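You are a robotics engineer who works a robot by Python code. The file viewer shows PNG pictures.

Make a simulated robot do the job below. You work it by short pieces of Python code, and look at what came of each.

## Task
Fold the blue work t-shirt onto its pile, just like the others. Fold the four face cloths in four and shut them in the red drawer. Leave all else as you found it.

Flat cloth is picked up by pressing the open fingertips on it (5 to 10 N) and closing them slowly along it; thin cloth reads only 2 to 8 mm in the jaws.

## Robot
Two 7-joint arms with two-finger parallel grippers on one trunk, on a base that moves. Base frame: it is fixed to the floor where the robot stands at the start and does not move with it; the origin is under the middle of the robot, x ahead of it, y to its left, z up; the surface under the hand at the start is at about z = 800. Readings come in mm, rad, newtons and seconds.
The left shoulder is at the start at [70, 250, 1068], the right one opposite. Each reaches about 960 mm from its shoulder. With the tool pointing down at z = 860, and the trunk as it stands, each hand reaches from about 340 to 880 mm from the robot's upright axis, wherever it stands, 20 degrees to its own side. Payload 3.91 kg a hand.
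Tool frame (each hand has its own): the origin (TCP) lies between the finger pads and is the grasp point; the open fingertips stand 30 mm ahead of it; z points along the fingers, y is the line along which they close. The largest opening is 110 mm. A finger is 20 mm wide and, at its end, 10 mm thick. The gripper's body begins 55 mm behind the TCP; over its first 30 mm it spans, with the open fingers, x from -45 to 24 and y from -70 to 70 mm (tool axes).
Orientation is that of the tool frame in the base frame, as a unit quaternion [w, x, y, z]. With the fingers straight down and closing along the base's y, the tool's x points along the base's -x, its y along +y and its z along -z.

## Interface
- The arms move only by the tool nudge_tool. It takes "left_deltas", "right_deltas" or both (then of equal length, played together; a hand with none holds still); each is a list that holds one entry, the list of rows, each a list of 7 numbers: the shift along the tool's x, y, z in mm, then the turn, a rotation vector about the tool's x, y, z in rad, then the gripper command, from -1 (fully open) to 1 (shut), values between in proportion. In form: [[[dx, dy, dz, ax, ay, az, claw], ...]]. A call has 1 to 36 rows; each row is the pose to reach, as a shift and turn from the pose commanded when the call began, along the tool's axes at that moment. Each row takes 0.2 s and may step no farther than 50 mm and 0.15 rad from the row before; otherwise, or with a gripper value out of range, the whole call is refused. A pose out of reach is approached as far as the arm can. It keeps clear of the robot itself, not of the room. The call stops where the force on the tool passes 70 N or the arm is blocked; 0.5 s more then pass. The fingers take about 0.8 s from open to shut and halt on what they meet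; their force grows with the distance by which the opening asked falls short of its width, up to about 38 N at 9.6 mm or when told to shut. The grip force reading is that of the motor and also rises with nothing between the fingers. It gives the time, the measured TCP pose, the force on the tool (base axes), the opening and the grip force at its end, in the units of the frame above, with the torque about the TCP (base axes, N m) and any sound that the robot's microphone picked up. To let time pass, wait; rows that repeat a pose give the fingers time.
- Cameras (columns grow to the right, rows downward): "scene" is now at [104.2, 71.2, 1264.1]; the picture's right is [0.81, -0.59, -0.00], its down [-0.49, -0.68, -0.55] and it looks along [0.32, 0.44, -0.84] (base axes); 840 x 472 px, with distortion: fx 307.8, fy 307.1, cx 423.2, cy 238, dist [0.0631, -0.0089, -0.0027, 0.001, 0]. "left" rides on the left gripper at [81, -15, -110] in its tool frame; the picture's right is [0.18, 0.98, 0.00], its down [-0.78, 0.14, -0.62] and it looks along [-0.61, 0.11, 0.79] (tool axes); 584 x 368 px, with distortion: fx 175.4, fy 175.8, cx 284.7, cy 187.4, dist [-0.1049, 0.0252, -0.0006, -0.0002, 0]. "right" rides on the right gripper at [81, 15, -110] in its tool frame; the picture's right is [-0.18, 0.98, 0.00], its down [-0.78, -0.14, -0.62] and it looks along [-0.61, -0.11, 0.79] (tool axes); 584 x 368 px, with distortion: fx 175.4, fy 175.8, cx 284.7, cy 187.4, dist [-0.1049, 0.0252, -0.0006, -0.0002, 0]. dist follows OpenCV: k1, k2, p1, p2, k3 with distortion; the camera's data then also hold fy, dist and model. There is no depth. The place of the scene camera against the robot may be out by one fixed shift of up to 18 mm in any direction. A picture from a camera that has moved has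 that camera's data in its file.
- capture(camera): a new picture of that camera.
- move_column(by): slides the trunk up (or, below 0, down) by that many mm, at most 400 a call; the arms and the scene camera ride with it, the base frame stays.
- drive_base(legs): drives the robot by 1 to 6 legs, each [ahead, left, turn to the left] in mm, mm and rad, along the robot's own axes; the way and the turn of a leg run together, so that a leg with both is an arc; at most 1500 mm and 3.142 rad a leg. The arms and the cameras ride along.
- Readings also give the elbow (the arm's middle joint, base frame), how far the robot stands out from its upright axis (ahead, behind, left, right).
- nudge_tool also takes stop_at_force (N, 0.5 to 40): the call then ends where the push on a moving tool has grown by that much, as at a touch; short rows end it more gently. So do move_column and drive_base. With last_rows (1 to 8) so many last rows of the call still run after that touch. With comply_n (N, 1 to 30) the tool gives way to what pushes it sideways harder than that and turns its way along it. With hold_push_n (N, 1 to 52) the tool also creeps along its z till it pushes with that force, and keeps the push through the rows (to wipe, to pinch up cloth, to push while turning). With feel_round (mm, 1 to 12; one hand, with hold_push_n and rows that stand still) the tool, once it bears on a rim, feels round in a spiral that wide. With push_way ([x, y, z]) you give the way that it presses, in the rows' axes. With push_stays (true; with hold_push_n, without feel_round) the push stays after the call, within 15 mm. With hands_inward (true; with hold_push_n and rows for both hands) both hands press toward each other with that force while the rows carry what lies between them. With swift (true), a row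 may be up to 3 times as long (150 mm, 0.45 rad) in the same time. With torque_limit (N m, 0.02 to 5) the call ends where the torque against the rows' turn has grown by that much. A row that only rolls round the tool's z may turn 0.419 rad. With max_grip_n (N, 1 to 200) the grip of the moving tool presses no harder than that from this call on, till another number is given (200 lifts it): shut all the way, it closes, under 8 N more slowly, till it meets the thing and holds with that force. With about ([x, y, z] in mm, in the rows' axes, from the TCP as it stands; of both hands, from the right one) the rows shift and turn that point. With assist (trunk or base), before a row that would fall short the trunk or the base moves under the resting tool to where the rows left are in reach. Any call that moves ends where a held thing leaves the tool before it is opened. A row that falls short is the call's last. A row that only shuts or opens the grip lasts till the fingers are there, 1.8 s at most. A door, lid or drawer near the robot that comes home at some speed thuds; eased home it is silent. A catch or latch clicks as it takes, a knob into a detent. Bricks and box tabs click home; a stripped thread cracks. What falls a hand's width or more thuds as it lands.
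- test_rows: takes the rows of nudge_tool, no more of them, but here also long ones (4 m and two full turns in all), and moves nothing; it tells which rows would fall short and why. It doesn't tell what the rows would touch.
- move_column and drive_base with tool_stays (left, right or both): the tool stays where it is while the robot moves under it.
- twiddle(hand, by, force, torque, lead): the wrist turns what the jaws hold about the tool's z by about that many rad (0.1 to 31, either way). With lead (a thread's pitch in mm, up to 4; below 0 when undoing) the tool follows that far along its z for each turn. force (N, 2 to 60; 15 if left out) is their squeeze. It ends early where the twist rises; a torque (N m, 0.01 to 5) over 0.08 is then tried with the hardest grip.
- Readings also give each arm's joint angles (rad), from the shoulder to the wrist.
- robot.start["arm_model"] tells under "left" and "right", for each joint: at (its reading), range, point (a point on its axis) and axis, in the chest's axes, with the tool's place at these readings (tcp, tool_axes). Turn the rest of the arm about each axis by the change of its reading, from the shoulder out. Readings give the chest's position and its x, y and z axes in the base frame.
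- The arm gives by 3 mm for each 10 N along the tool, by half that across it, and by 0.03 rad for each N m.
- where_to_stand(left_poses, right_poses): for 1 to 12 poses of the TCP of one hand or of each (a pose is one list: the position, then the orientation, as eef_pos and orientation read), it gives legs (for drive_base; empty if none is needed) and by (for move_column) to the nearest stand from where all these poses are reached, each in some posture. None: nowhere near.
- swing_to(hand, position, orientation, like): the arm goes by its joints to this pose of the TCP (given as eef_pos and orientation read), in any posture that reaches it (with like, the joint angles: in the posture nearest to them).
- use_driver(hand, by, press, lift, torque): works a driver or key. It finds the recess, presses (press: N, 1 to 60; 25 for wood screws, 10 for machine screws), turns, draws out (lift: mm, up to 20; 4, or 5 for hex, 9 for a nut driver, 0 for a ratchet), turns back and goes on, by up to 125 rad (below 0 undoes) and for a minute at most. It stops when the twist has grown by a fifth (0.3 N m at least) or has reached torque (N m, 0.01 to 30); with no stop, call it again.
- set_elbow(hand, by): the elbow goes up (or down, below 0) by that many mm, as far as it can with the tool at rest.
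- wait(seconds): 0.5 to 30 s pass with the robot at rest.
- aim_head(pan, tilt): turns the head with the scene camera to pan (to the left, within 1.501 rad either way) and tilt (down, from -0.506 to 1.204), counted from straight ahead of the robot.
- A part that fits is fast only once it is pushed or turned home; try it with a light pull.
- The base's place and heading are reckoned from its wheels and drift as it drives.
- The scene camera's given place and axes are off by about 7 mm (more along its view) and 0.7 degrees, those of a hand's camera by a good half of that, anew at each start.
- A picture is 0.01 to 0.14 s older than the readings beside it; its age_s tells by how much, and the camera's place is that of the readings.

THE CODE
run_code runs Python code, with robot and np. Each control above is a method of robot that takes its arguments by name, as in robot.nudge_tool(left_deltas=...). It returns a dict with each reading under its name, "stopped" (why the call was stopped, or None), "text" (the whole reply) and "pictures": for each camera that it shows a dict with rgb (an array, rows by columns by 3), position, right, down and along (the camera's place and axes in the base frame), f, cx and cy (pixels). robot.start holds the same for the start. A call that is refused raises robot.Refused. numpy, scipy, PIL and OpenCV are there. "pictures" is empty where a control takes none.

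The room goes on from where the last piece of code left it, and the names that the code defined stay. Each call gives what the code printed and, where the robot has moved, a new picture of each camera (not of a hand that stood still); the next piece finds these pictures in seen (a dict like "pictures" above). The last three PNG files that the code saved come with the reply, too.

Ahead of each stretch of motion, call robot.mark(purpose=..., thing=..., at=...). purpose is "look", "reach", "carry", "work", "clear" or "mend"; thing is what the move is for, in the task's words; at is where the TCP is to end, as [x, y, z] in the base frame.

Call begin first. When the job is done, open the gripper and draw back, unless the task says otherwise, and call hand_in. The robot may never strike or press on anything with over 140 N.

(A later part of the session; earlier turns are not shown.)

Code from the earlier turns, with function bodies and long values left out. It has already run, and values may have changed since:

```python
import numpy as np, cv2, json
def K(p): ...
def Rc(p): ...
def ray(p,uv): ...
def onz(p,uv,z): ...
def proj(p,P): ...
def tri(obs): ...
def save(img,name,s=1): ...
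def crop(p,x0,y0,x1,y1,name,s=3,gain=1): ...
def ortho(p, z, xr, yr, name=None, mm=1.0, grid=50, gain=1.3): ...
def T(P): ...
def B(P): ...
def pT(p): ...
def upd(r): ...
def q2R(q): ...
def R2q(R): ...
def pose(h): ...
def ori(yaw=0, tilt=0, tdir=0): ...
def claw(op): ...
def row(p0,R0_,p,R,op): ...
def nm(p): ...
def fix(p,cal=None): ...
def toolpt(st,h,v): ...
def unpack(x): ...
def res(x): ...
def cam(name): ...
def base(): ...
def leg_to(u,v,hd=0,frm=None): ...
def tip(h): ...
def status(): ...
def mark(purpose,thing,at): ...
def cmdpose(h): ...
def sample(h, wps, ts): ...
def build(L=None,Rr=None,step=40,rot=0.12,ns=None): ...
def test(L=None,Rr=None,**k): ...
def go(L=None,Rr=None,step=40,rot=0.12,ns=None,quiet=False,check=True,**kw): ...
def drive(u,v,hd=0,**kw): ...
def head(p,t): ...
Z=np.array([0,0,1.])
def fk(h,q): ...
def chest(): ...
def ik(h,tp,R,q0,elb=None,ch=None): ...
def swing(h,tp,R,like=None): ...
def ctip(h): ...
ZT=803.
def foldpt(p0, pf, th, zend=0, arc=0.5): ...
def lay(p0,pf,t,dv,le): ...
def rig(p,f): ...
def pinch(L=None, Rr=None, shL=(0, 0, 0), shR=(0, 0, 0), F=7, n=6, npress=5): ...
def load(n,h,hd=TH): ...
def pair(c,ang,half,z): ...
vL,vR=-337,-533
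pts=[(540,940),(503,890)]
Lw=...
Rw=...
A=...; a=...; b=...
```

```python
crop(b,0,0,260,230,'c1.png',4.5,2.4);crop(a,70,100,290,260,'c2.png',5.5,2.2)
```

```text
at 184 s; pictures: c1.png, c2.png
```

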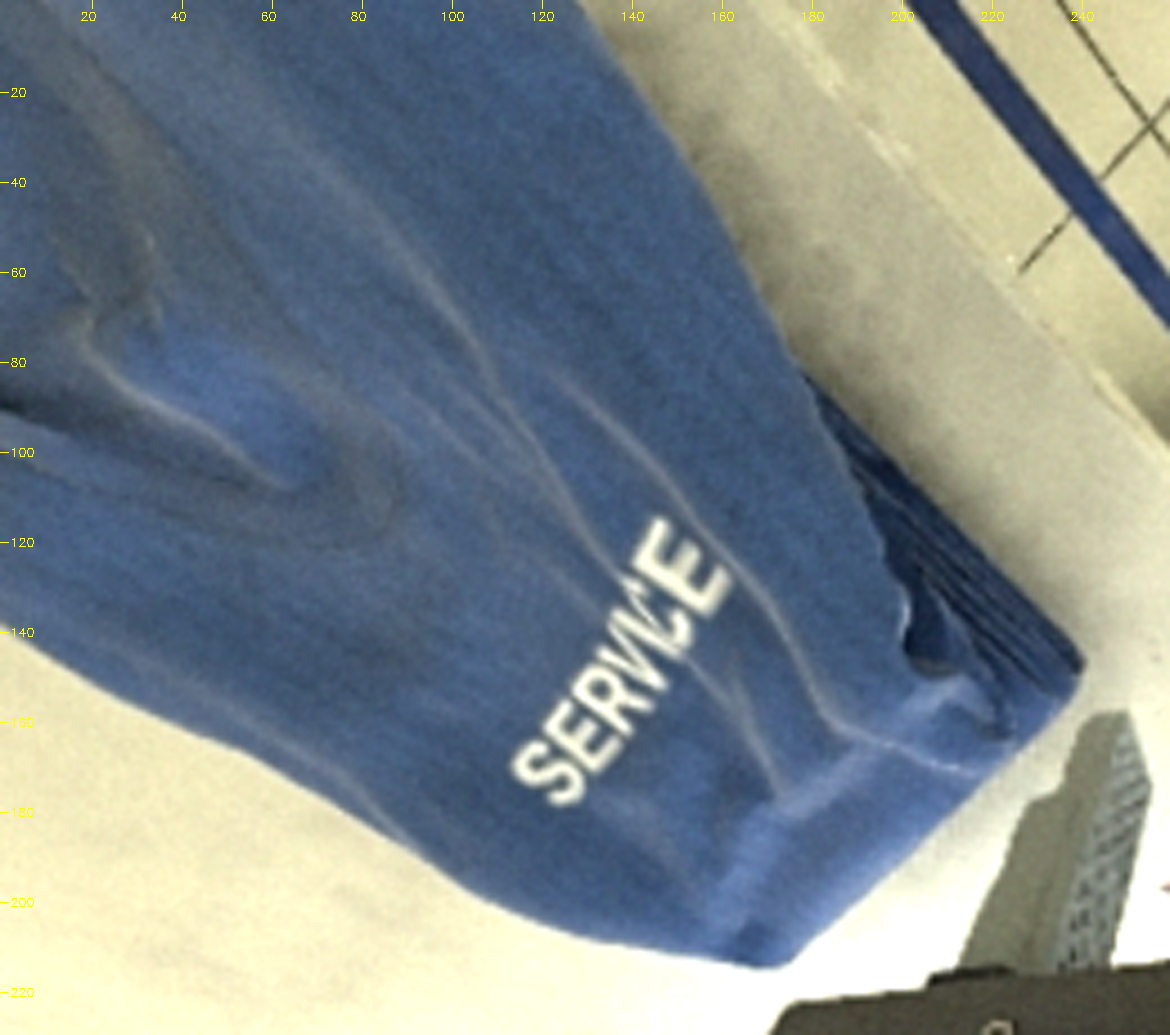

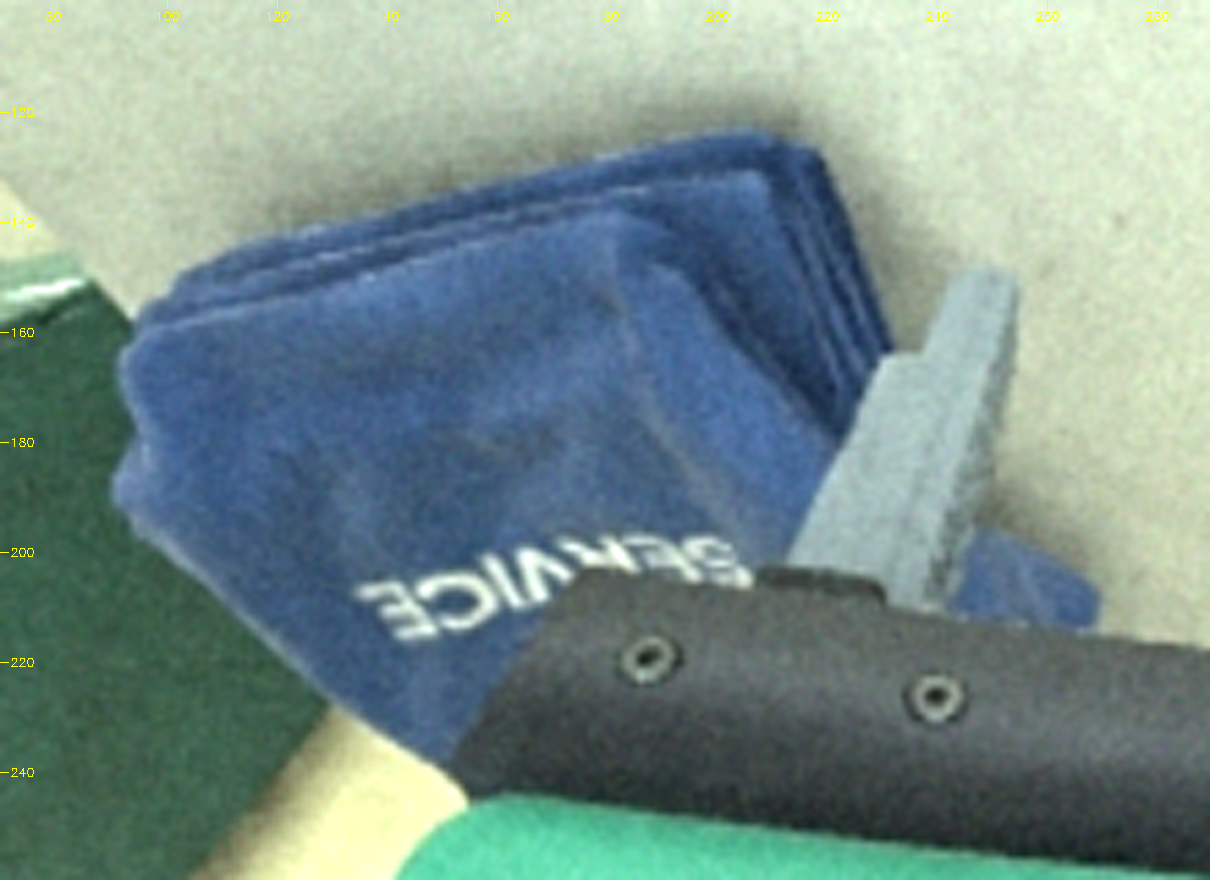

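```python
gL=np.array([497,-347,870.]);gR=np.array([499,-531,870.])
mark('mend','take the t-shirt off the pile to refold its sides',gL+30*Z)
Lw=[(gL+[0,15,70],ori(0),38),(gL+14*Z,)];Rw=[(gR+[0,-15,70],ori(180),38),(gR+14*Z,)]
go(Lw,Rw,ns=[7,3],quiet=True)
pinch(True,True,(0,-7,0),(0,7,0),F=6,npress=6,n=7)
```

```text
t 195.8 stopped None base [132.29, -346.126, 0.001] chest z 1381.2
left tip [ 497.6 -355.   872.8] z [0.0, 0.0, -1.0] yaw -0 F [0.2 1.5 6.7] open 6.4 grip 4.8 elbow [ 560.   -15.2 1226.1] q [1.18, 0.24, -2.0, 1.88, 1.02, -1.24, 1.81]
right tip [ 500.3 -524.9  875.3] z [0.0, -0.0, -1.0] yaw -180 F [-0.1 -1.2  5.7] open 9.0 grip 10.9 elbow [ 435.6 -870.9 1212.2] q [0.96, 0.81, -1.75, 2.11, 0.86, -1.29, -1.7]
["left joints allow a turn about the tool's z of: [5.061, -2.443]", "right joints allow a turn about the tool's z of: [6.109, -1.745]"]
at 196 s; pictures: scene, right, left
```

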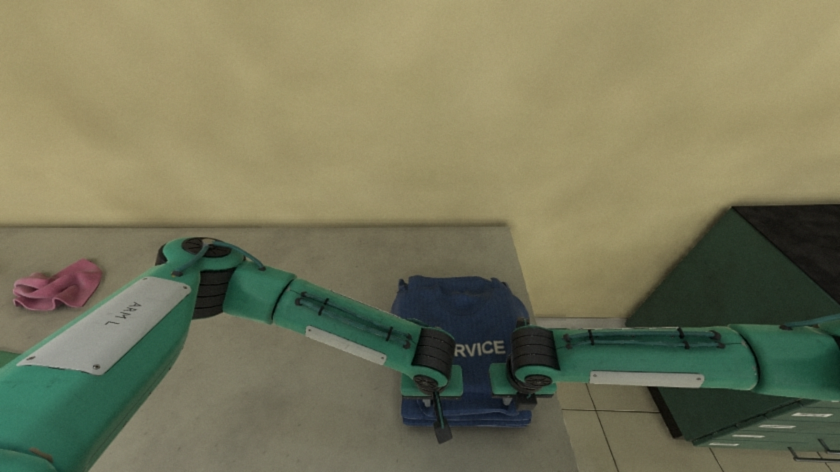

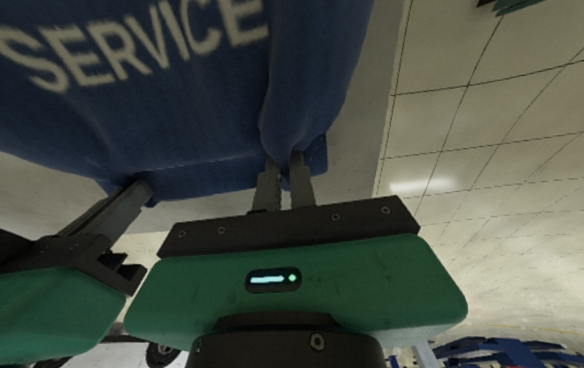

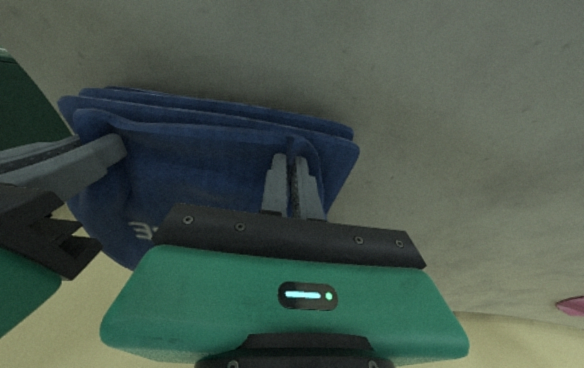

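```python
ws=[pair((503,-440),90,86,900),pair((520,-425),86,88,945),pair((545,-340),68,88,960),pair((570,-240),50,88,950)]
Lw,Rw=[w[0] for w in ws],[w[1] for w in ws]
if test(Lw,Rw,ns=[3,3,5,5]):
    mark('mend','take the t-shirt off the pile to refold its sides',Lw[-1][0]+30*Z)
    go(Lw,Rw,ns=[3,3,5,5])
```

```text
16 rows: every row is in reach
t 204.1 stopped None base [132.329, -346.034, -0.001] chest z 1382.0
left tip [ 626.  -170.2  947.4] z [-0.0, -0.01, -1.0] yaw -40 F [-2.6 -1.7  0. ] open 3.6 grip 37.9 elbow [ 520.   142.7 1339. ] q [1.46, 0.68, -2.03, 1.91, 1.3, -1.11, 0.62]
right tip [ 514.7 -304.1  950.6] z [-0.0, 0.0, -1.0] yaw 140 F [ 2.8  2.  -0.2] open 8.7 grip 9.3 elbow [ 520.4 -676.6 1156. ] q [0.96, 0.26, -1.55, 1.93, 0.96, -1.64, -0.8]
["left joints allow a turn about the tool's z of: [3.665, -2.443]", "right joints allow a turn about the tool's z of: [4.189, -2.443]"]
at 204 s; pictures: scene, right, left
```

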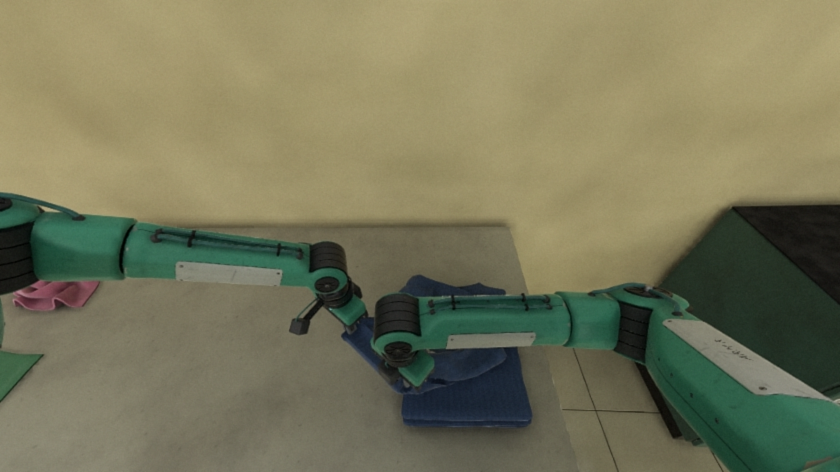

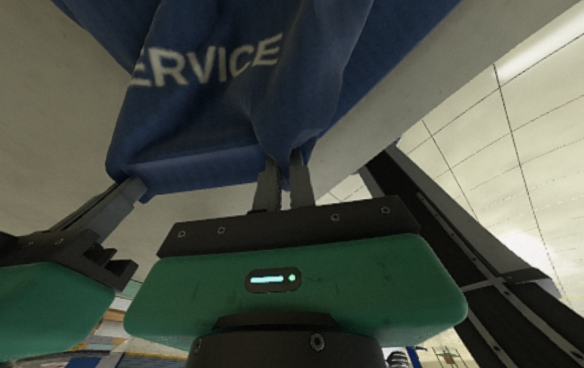

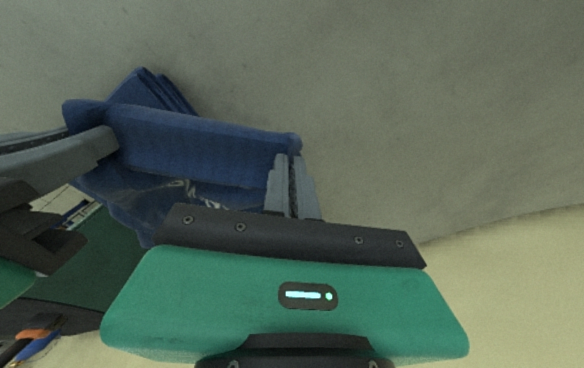

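```python
ws=[pair((575,-200),30,86,945),pair((578,-160),12,86,935)]
Lw,Rw=[w[0] for w in ws],[w[1] for w in ws]
mark('mend','take the t-shirt off the pile to refold its sides',(760,200,845))
go(Lw,Rw,ns=[4,4],quiet=True)
drive(222,-40,0)
ws=[pair((670,175),4,86,880),pair((672,205),0,86,818)]
Lw,Rw=[w[0] for w in ws],[w[1] for w in ws]
print(test(Lw,Rw,ns=[4,4]))
A=cam('scene');ortho(A,ZT+15,(450,1000),(-600,400),'o1.png',mm=.8,gain=1.7)
```

```text
t 209.4 stopped None base [222.662, -36.23, 0.005] chest z 1382.0
left tip [753.9 160.1 936.6] z [-0.0, 0.0, -1.0] yaw -78 F [-3.7 -0.3 -0.4] open 3.6 grip 38.0 elbow [ 613.5  448.1 1346. ] q [1.49, 0.68, -2.07, 1.79, 1.36, -1.06, -0.18]
right tip [586.  123.4 934.3] z [0.0, -0.0, -1.0] yaw 102 F [ 3.9 -0.1  0. ] open 8.4 grip 8.4 elbow [ 583.4 -243.  1111. ] q [0.82, -0.06, -1.49, 1.65, 0.82, -1.73, -0.16]
8 rows: every row is in reach
True
at 210 s; pictures: scene, right, left, o1.png
```

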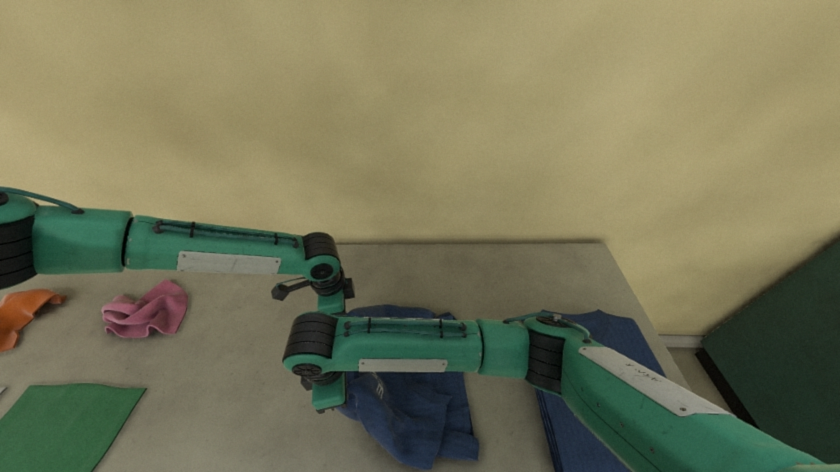

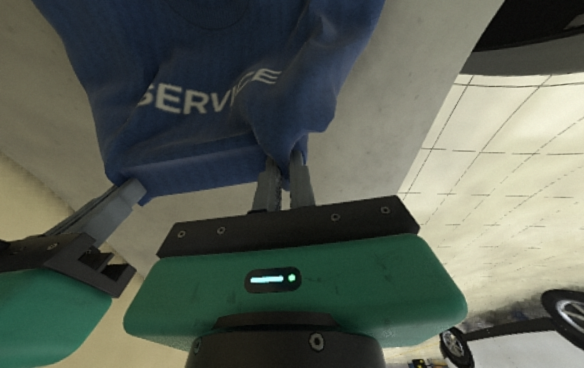

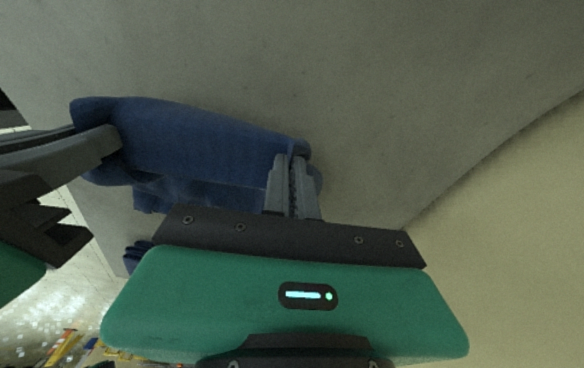

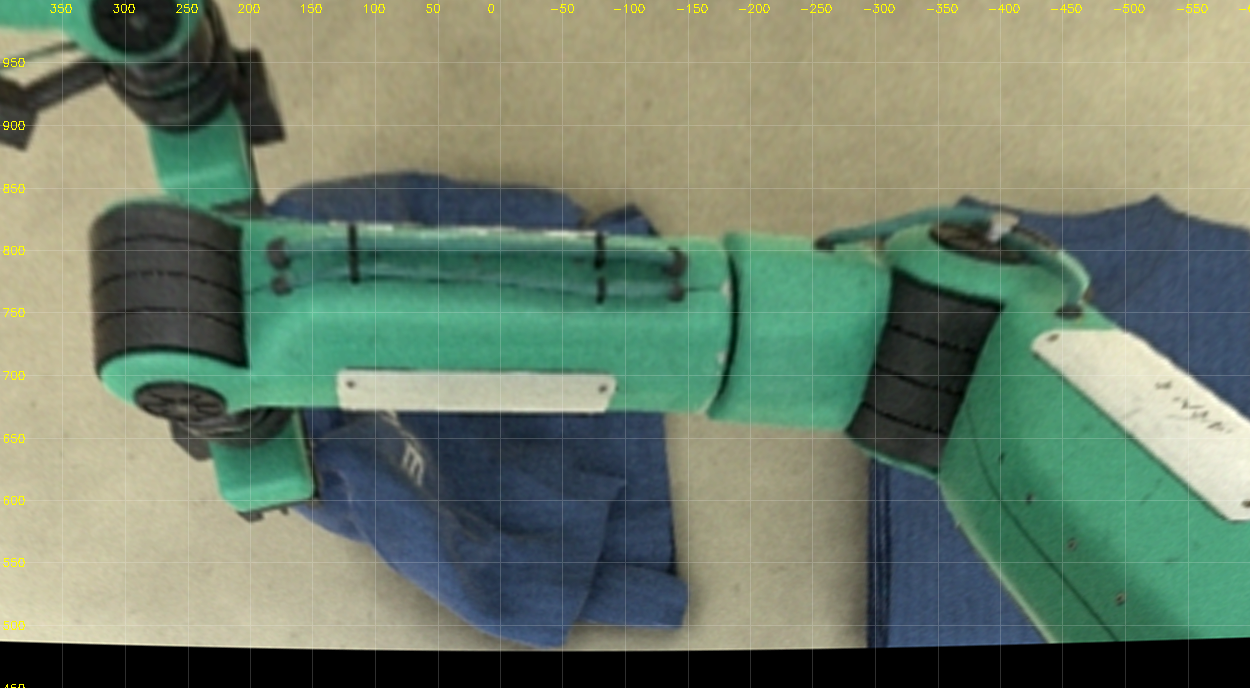

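```python
def unpinch(L=None,Rr=None,op=44,F=4,npress=3,n=5):
    # L, Rr: shift of the hand while it opens under a light press
    w={}
    for h,sh in(('left',L),('right',Rr)):
        if sh is not None:
            t=ctip(h);w[h]=[(t,),(t,None,8),(t+np.array(sh),None,op),(None,)]
    return go(w.get('left'),w.get('right'),ns=[npress,1,n,1],hold_push_n=F)
go(Lw,Rw,ns=[4,4],quiet=True)
unpinch((20,0,0),(-20,0,0),op=48)
tl,tr=ctip('left'),ctip('right')
mark('mend','open the t-shirt\'s collar half',(860,100,950))
go([(tl+50*Z,),((860,260,930),ori(-30))],[(tr+50*Z,),((520,-230,930),ori(40))],ns=[2,11])
A=cam('scene');ortho(A,ZT+10,(430,1000),(-600,400),'o1.png',mm=.8,gain=1.8)
```

```text
t 217.3 stopped None base [222.686, -35.915, 0.005] chest z 1381.9
left tip [778.2 206.9 810.8] z [-0.0, 0.0, -1.0] yaw -90 F [-0.8  0.4  1.5] open 48.2 grip 0.6 elbow [ 610.6  430.9 1278.1] q [1.28, 0.62, -2.11, 1.48, 1.34, -0.86, -0.55]
right tip [566.9 206.7 813.8] z [0.0, -0.01, -1.0] yaw 90 F [ 2.  -0.3  0.4] open 47.9 grip 0.6 elbow [ 560.2 -156.2 1114.9] q [0.8, -0.29, -1.74, 1.18, 0.84, -1.39, 0.04]
["left joints allow a turn about the tool's z of: [2.443, -3.665]", "right joints allow a turn about the tool's z of: [0.0, -2.269]"]
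t 222.2 stopped None base [222.686, -35.915, 0.005] chest z 1381.7
left tip [859.5 258.2 930. ] z [0.0, -0.0, -1.0] yaw -30 F [-0.1  0.5  0. ] open 47.9 grip 0.1 elbow [ 600.1  462.4 1330. ] q [1.43, 0.72, -1.96, 1.43, 1.52, -1.06, 0.21]
right tip [ 519.5 -232.   928.2] z [-0.0, 0.01, -1.0] yaw 40 F [ 0.7 -0.2  0.1] open 47.6 grip 0.1 elbow [ 455.  -597.1 1186. ] q [0.69, 0.93, -1.48, 2.37, 0.76, -1.51, 0.74]
["left joints allow a turn about the tool's z of: [3.142, -2.793]", "right joints allow a turn about the tool's z of: [3.142, -4.363]"]
at 222 s; pictures: scene, right, left, o1.png
```

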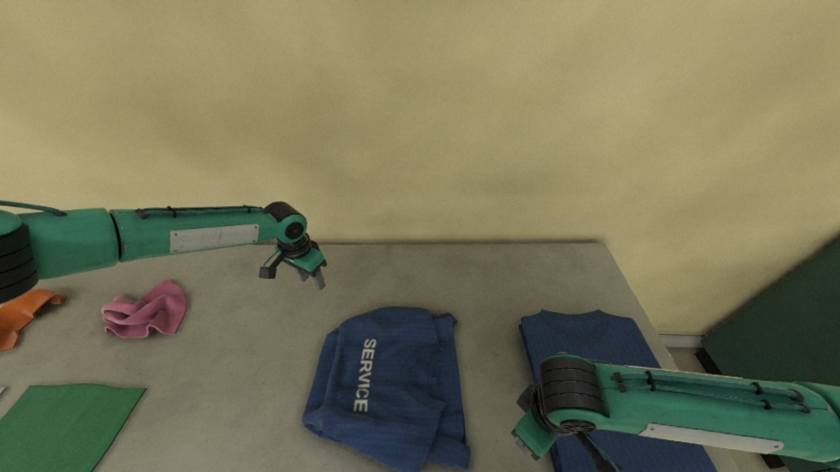

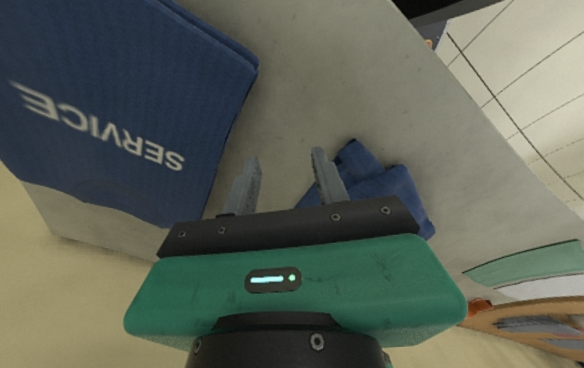

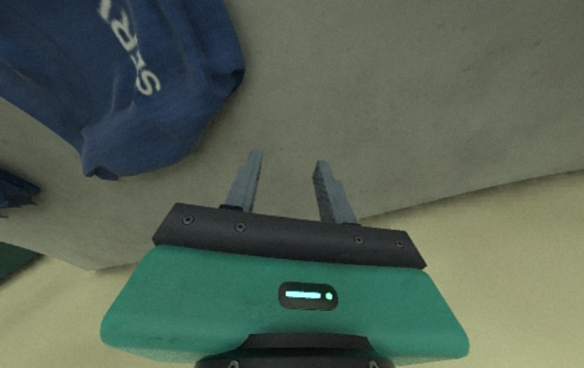

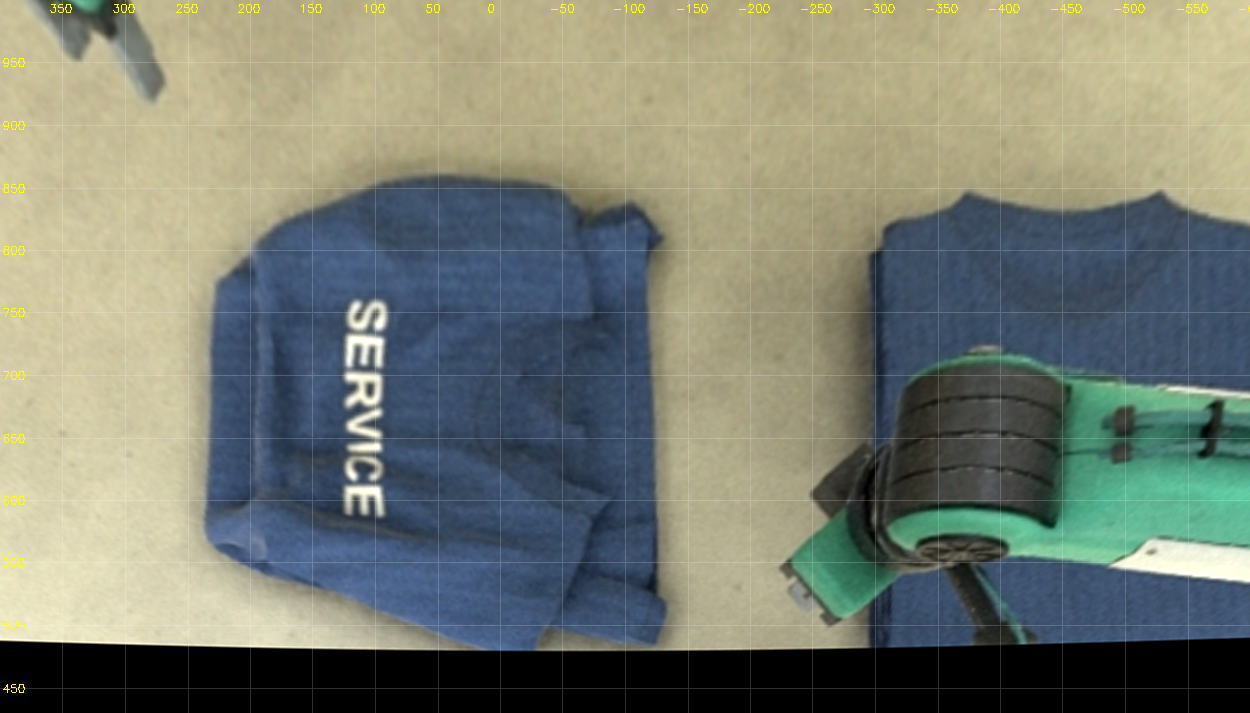

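```python
mark('mend','open the t-shirt\'s collar half',(485,0,900))
upd(robot.move_column(by=-135,tool_stays='both'))
drive(135,205,0)
A=cam('scene');ortho(A,ZT+8,(400,950),(-250,350),'o1.png',mm=.5,gain=1.9)
```

```text
t 226.6 stopped None base [134.859, 205.168, -0.007] chest z 1307.4
left tip [773.7 497.3 929.6] z [0.0, -0.0, -1.0] yaw -30 F [-0.   0.2  0.4] open 47.9 grip 0.0 elbow [ 508.5  719.1 1295.9] q [1.56, 0.77, -1.96, 1.52, 1.58, -1.16, 0.23]
right tip [431.3  10.2 928.3] z [-0.0, 0.0, -1.0] yaw 40 F [ 0.6 -0.3  0.2] open 47.6 grip 0.1 elbow [ 385.1 -358.6 1136.8] q [0.81, 0.94, -1.41, 2.51, 0.94, -1.64, 0.81]
at 227 s; pictures: scene, right, left, o1.png
```

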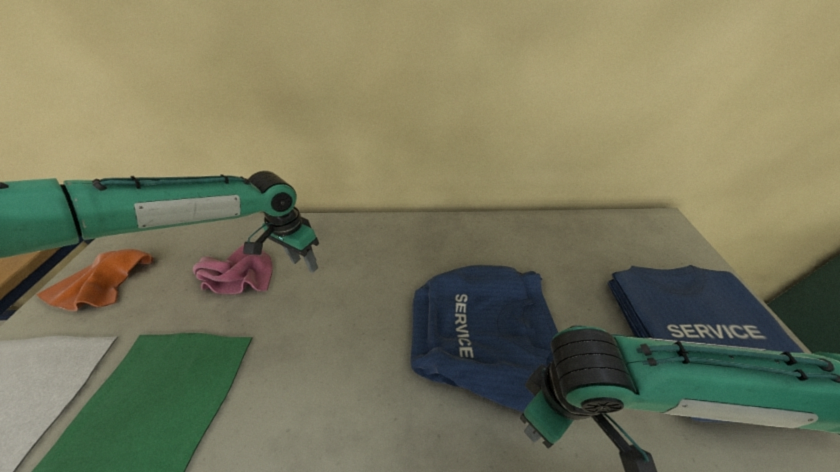

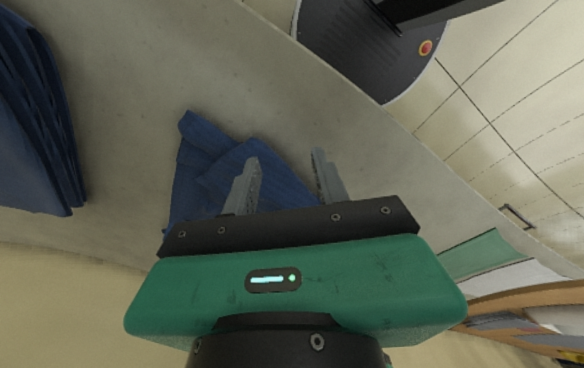

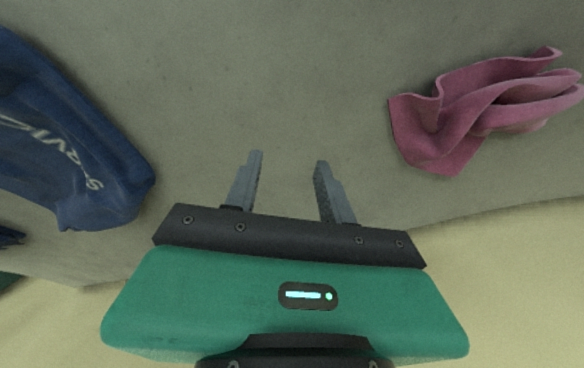

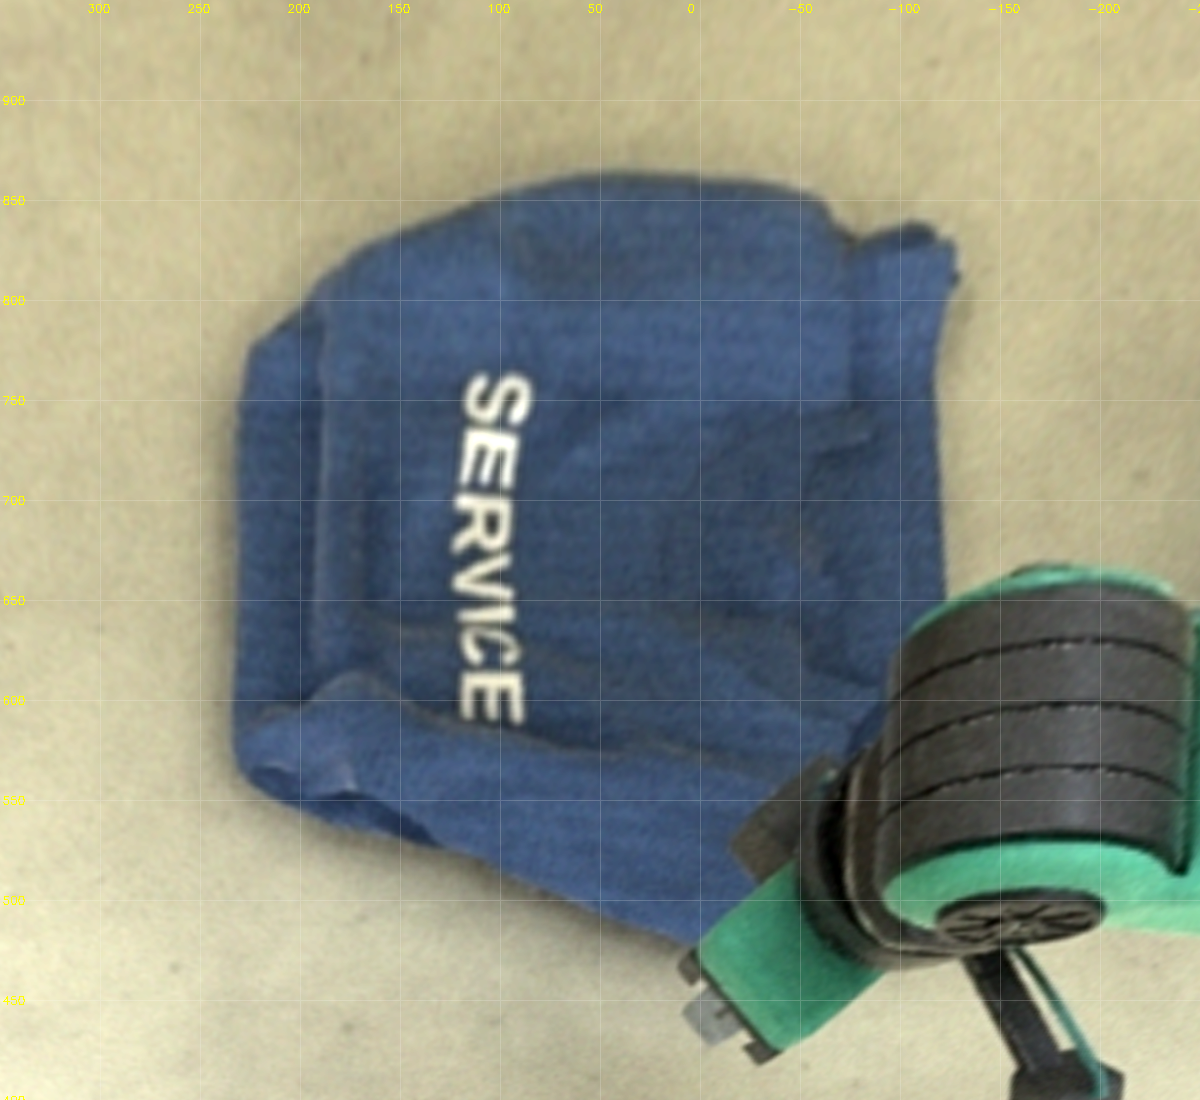

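```python
b=cam('right');ortho(b,ZT+8,(400,700),(-200,250),'o1.png',mm=.4,gain=2.2)
```

```text
at 227 s; pictures: o1.png
```

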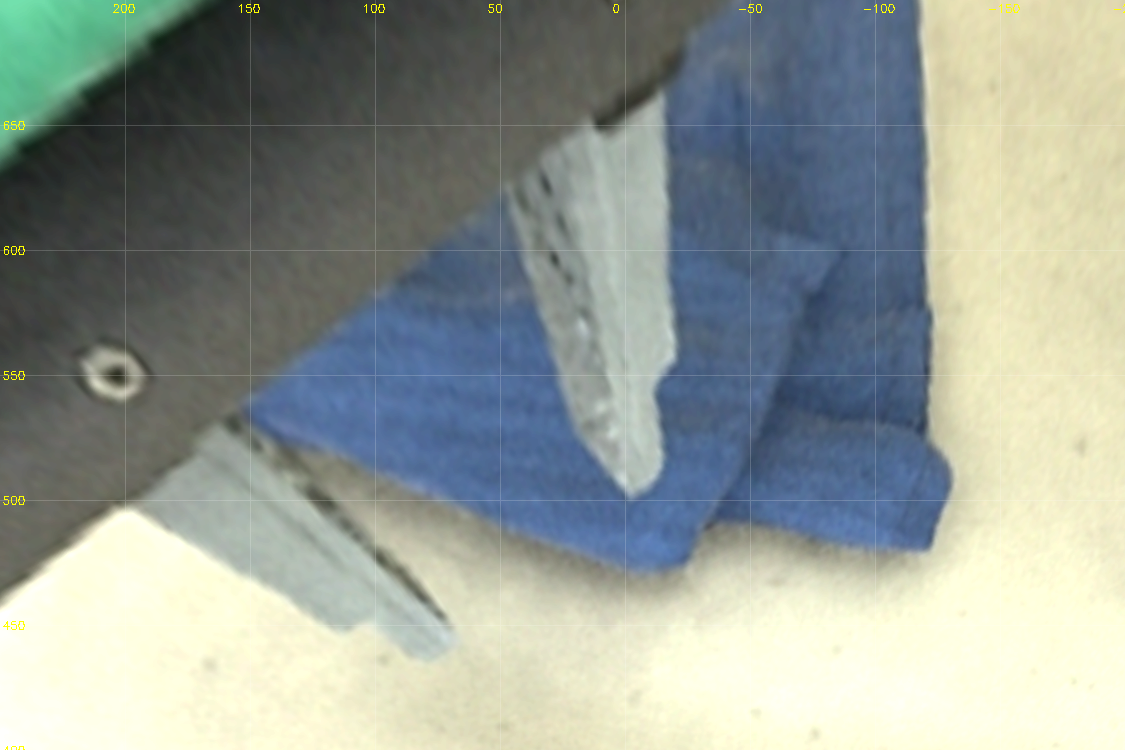

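```python
gL=np.array([846,-14,808.]);gR=np.array([483,9,808.])
Lw=[(gL+[0,40,70],ori(0),36),(gL+14*Z,)];Rw=[(gR+[0,0,70],ori(-18),36),(gR+14*Z,)]
if test(Lw,Rw,ns=[12,3]):
    go(Lw,Rw,ns=[12,3],quiet=True)
    pinch(True,True,F=6,npress=6,n=6)
    a=cam('left');b=cam('right')
    save(np.hstack([a['rgb'][100:240,200:380],b['rgb'][100:240,200:380]]).astype(float).clip(0,170)*1.5,'o1.png',4)
```

```text
18 rows: left hand would fall short: row 13, 14, 15, 16, 17, 18 (row 13: the arm would meet the robot's body; short by 4.0 mm and 0.0 rad; no clear posture reaches the last pose from here; it does with the base 71.0 mm ahead and -71.0 to the left and the trunk moved by -150.0; with assist the robot looks for a place from which the rows are in reach)
at 227 s; pictures: scene
```

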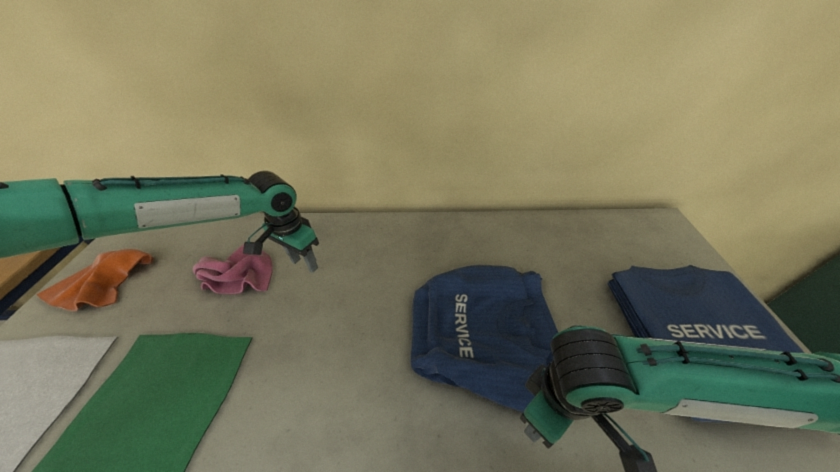

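```python
drive(165,55,0)
Lw=[(gL+[0,40,110],ori(0),36)];Rw=[(gR+[0,0,110],ori(-18),36)]
go(Lw,Rw,quiet=True)
upd(robot.move_column(by=-50))
Lw=[(gL+14*Z,)];Rw=[(gR+14*Z,)]
if test(Lw,Rw,ns=[3]):
    go(Lw,Rw,ns=[3],quiet=True)
    a=cam('left');b=cam('right')
    i1=ortho(a,ZT+8,(720,970),(-140,110),mm=.5,gain=1.8);i2=ortho(b,ZT+8,(380,630),(-120,130),mm=.5,gain=1.8)
    save(np.hstack([i1,i2]),'o2.png');status()
```

```text
t 228.6 stopped None base [164.692, 54.749, -0.001] chest z 1307.4
left tip [800.8 351.7 929.5] z [0.0, -0.0, -1.0] yaw -30 F [-0.3  0.7  0.3] open 47.9 grip 0.1 elbow [ 534.   570.5 1295.9] q [1.56, 0.77, -1.96, 1.52, 1.58, -1.16, 0.23]
right tip [ 462.4 -138.3  928.6] z [-0.0, 0.0, -1.0] yaw 40 F [ 0.5 -0.3  0.1] open 47.6 grip 0.3 elbow [ 420.1 -507.5 1137. ] q [0.81, 0.94, -1.41, 2.51, 0.94, -1.64, 0.81]
3 rows: every row is in reach
t 234.7 stopped None base [164.638, 54.88, -0.001] chest z 1257.6
left tip [846.8 -14.7 821.4] z [-0.0, 0.0, -1.0] yaw 0 F [0.1 0.5 0.6] open 35.8 grip 0.0 elbow [ 621.9  253.6 1172.1] q [1.37, -0.08, -1.89, 0.84, 1.61, -1.22, 0.95]
right tip [483.9   9.1 822.2] z [-0.0, 0.0, -1.0] yaw -18 F [ 0.7 -0.4  0.2] open 35.6 grip 0.0 elbow [ 502.6 -357.8 1008. ] q [0.82, 0.47, -1.53, 2.2, 0.84, -1.7, 1.98]
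["left joints allow a turn about the tool's z of: [3.84, -2.094]", "right joints allow a turn about the tool's z of: [1.396, -5.76]"]
at 235 s; pictures: scene, right, left, o2.png
```

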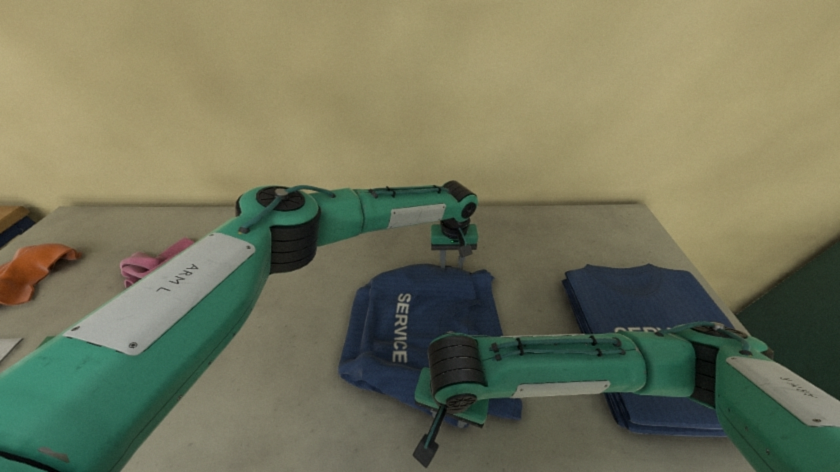

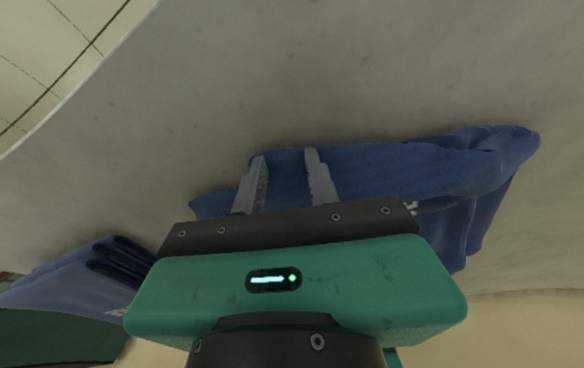

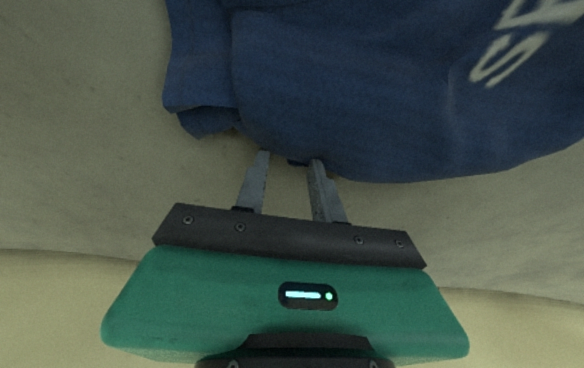

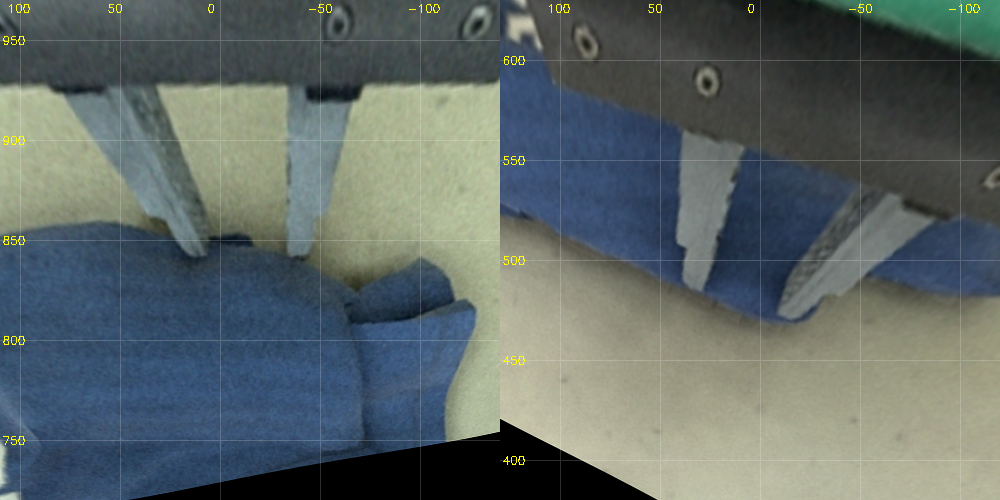

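```python
go([((844,2,830),),((843,24,820),)],None,ns=[2,2],quiet=True)
pinch(True,True,F=6,npress=6,n=6)
a=cam('left');b=cam('right')
save(np.hstack([a['rgb'][100:240,200:380],b['rgb'][100:240,200:380]]).astype(float).clip(0,170)*1.5,'o1.png',4)
```

```text
t 245.2 stopped None base [164.638, 54.88, -0.001] chest z 1257.7
left tip [843.5  24.5 810.5] z [-0.01, 0.0, -1.0] yaw 0 F [0.2 1.2 6.3] open 6.7 grip 4.4 elbow [ 625.9  291.2 1172.1] q [1.37, 0.01, -1.9, 0.94, 1.6, -1.19, 0.95]
right tip [483.1  10.2 807.2] z [-0.0, 0.0, -1.0] yaw -18 F [ 0.8 -1.3  5.3] open 4.2 grip 4.0 elbow [ 496.8 -358.6 1003. ] q [0.8, 0.47, -1.55, 2.18, 0.81, -1.68, 1.97]
["left joints allow a turn about the tool's z of: [3.84, -2.094]", "right joints allow a turn about the tool's z of: [1.571, -5.585]"]
at 245 s; pictures: scene, right, left, o1.png
```

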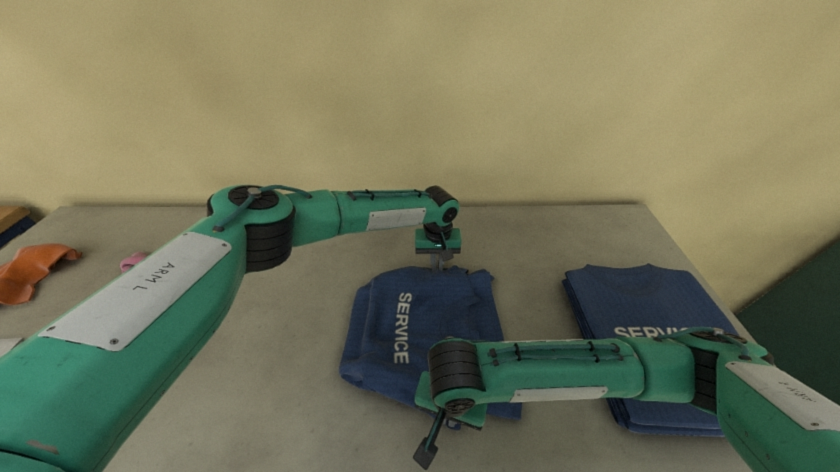

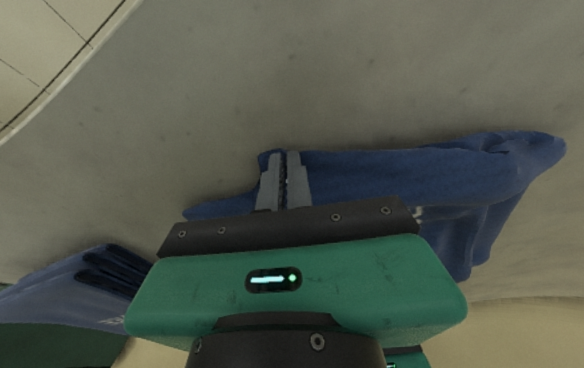

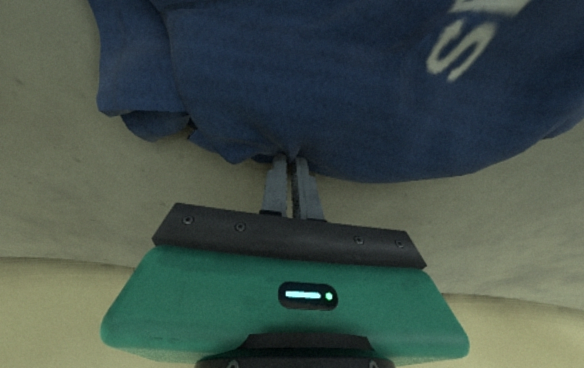

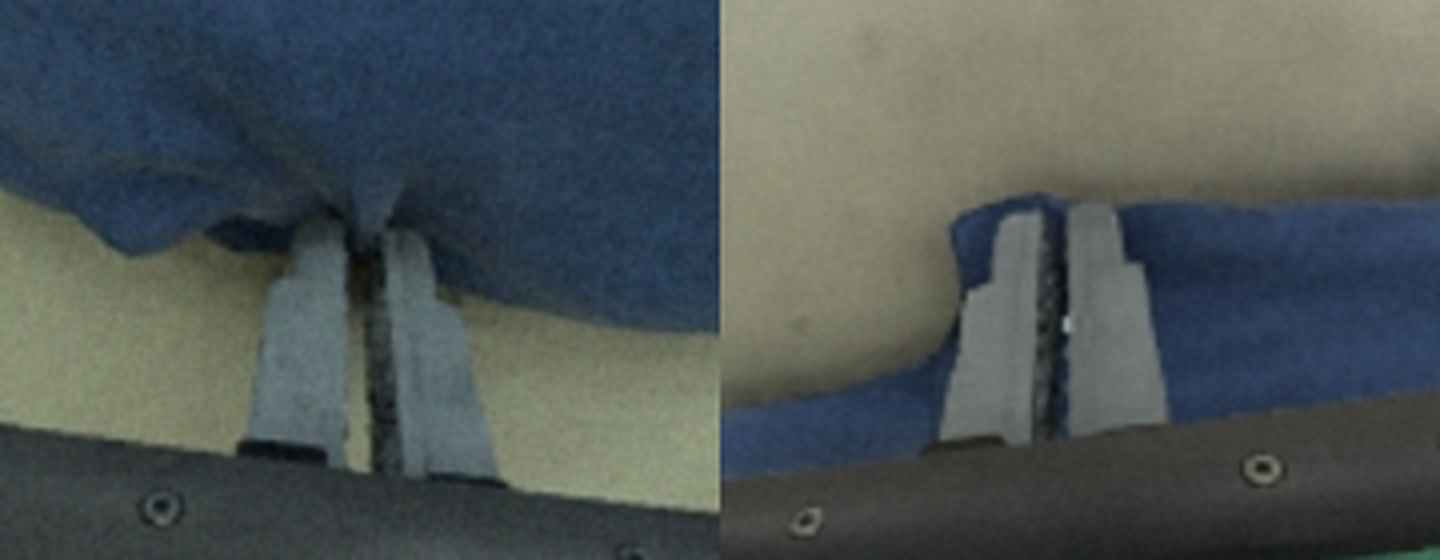

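```python
go([((843,40,845),),((843,120,935),)],[((483,28,845),),((480,110,935),)],ns=[3,5])
```

```text
t 247.4 stopped None base [164.638, 54.88, -0.001] chest z 1256.9
left tip [842.6 120.2 934.8] z [0.0, 0.0, -1.0] yaw 0 F [-0.3  0.3 -0.2] open 2.8 grip 38.2 elbow [ 621.7  405.6 1251.9] q [1.57, 0.3, -1.84, 1.3, 1.64, -1.31, 0.98]
right tip [481.4 110.1 934.2] z [-0.0, 0.0, -1.0] yaw -18 F [ 0.5 -0.7  0.5] open 2.2 grip 38.4 elbow [ 601.1 -234.1 1098.9] q [1.16, 0.15, -1.56, 2.15, 1.2, -1.74, 2.28]
["left joints allow a turn about the tool's z of: [3.84, -2.269]", "right joints allow a turn about the tool's z of: [0.873, -5.411]"]
at 248 s; pictures: scene, right, left
```

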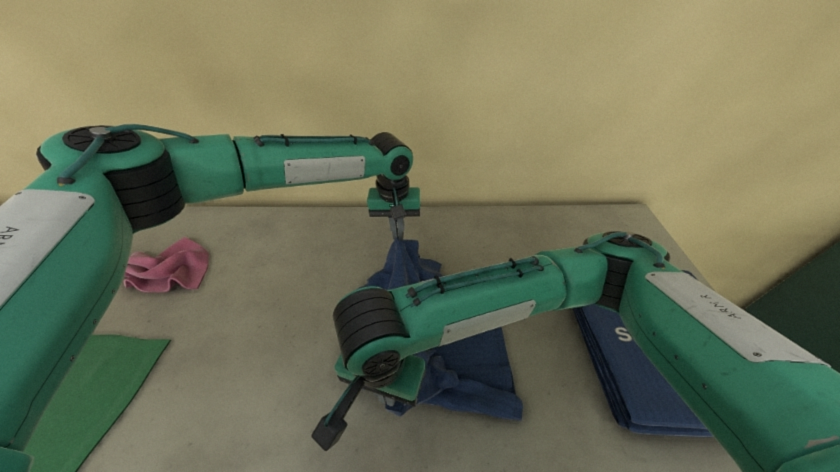

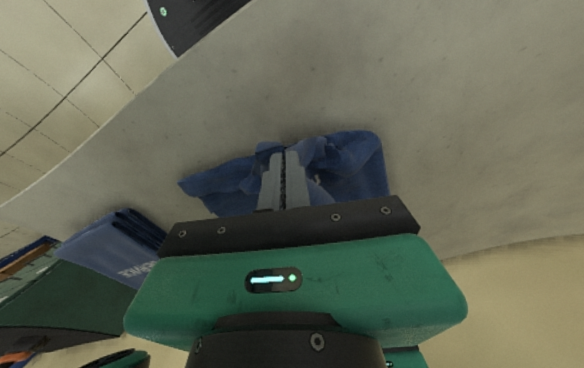

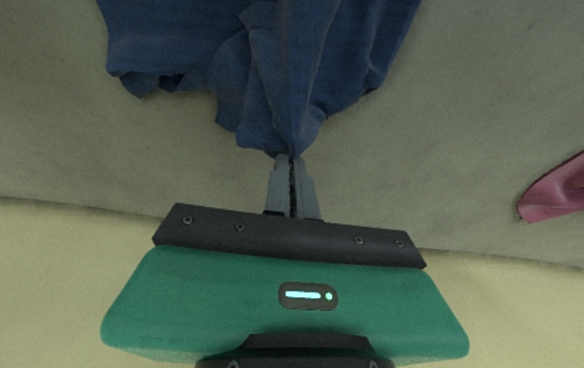

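```python
mark('mend','open the t-shirt\'s collar half',(848,460,845))
go([((848,165,1000),)],[((478,160,1000),ori(-5))],ns=[4],quiet=True)
drive(160,245,0)
Lw=[((846,425,900),),((846,470,818),)];Rw=[((474,425,900),ori(0)),((474,470,818),)]
if test(Lw,Rw,ns=[5,5]):
    go(Lw,Rw,ns=[5,5])
```

```text
t 252.5 stopped None base [158.024, 246.848, 0.003] chest z 1257.2
left tip [841.3 357.5 999.8] z [0.0, 0.0, -1.0] yaw 0 F [-0.3  0.6 -0.4] open 2.8 grip 37.9 elbow [ 602.3  635.4 1290.9] q [1.67, 0.4, -1.83, 1.36, 1.7, -1.38, 0.93]
right tip [471.3 351.8 999.5] z [-0.0, 0.0, -1.0] yaw -5 F [ 0.6 -0.5 -0.2] open 2.2 grip 38.3 elbow [ 620.    17.  1172.2] q [1.35, 0.0, -1.52, 2.07, 1.4, -1.71, 2.14]
10 rows: every row is in reach
t 255.7 stopped None base [158.077, 246.717, 0.001] chest z 1257.2
left tip [845.8 470.  818.3] z [0.0, 0.0, -1.0] yaw 0 F [-0.  -0.1  0.7] open 2.8 grip 38.0 elbow [ 580.1  678.  1199.1] q [1.43, 0.52, -1.92, 1.24, 1.58, -1.13, 0.74]
right tip [473.8 469.4 817.3] z [0.0, -0.0, -1.0] yaw 0 F [ 0.7 -0.7  0.4] open 2.2 grip 37.8 elbow [ 571.7  116.5 1090.1] q [1.13, -0.26, -1.82, 1.57, 1.13, -1.46, 1.91]
["left joints allow a turn about the tool's z of: [3.665, -2.269]", "right joints allow a turn about the tool's z of: [1.396, -4.887]"]
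at 256 s; pictures: scene, right, left
```

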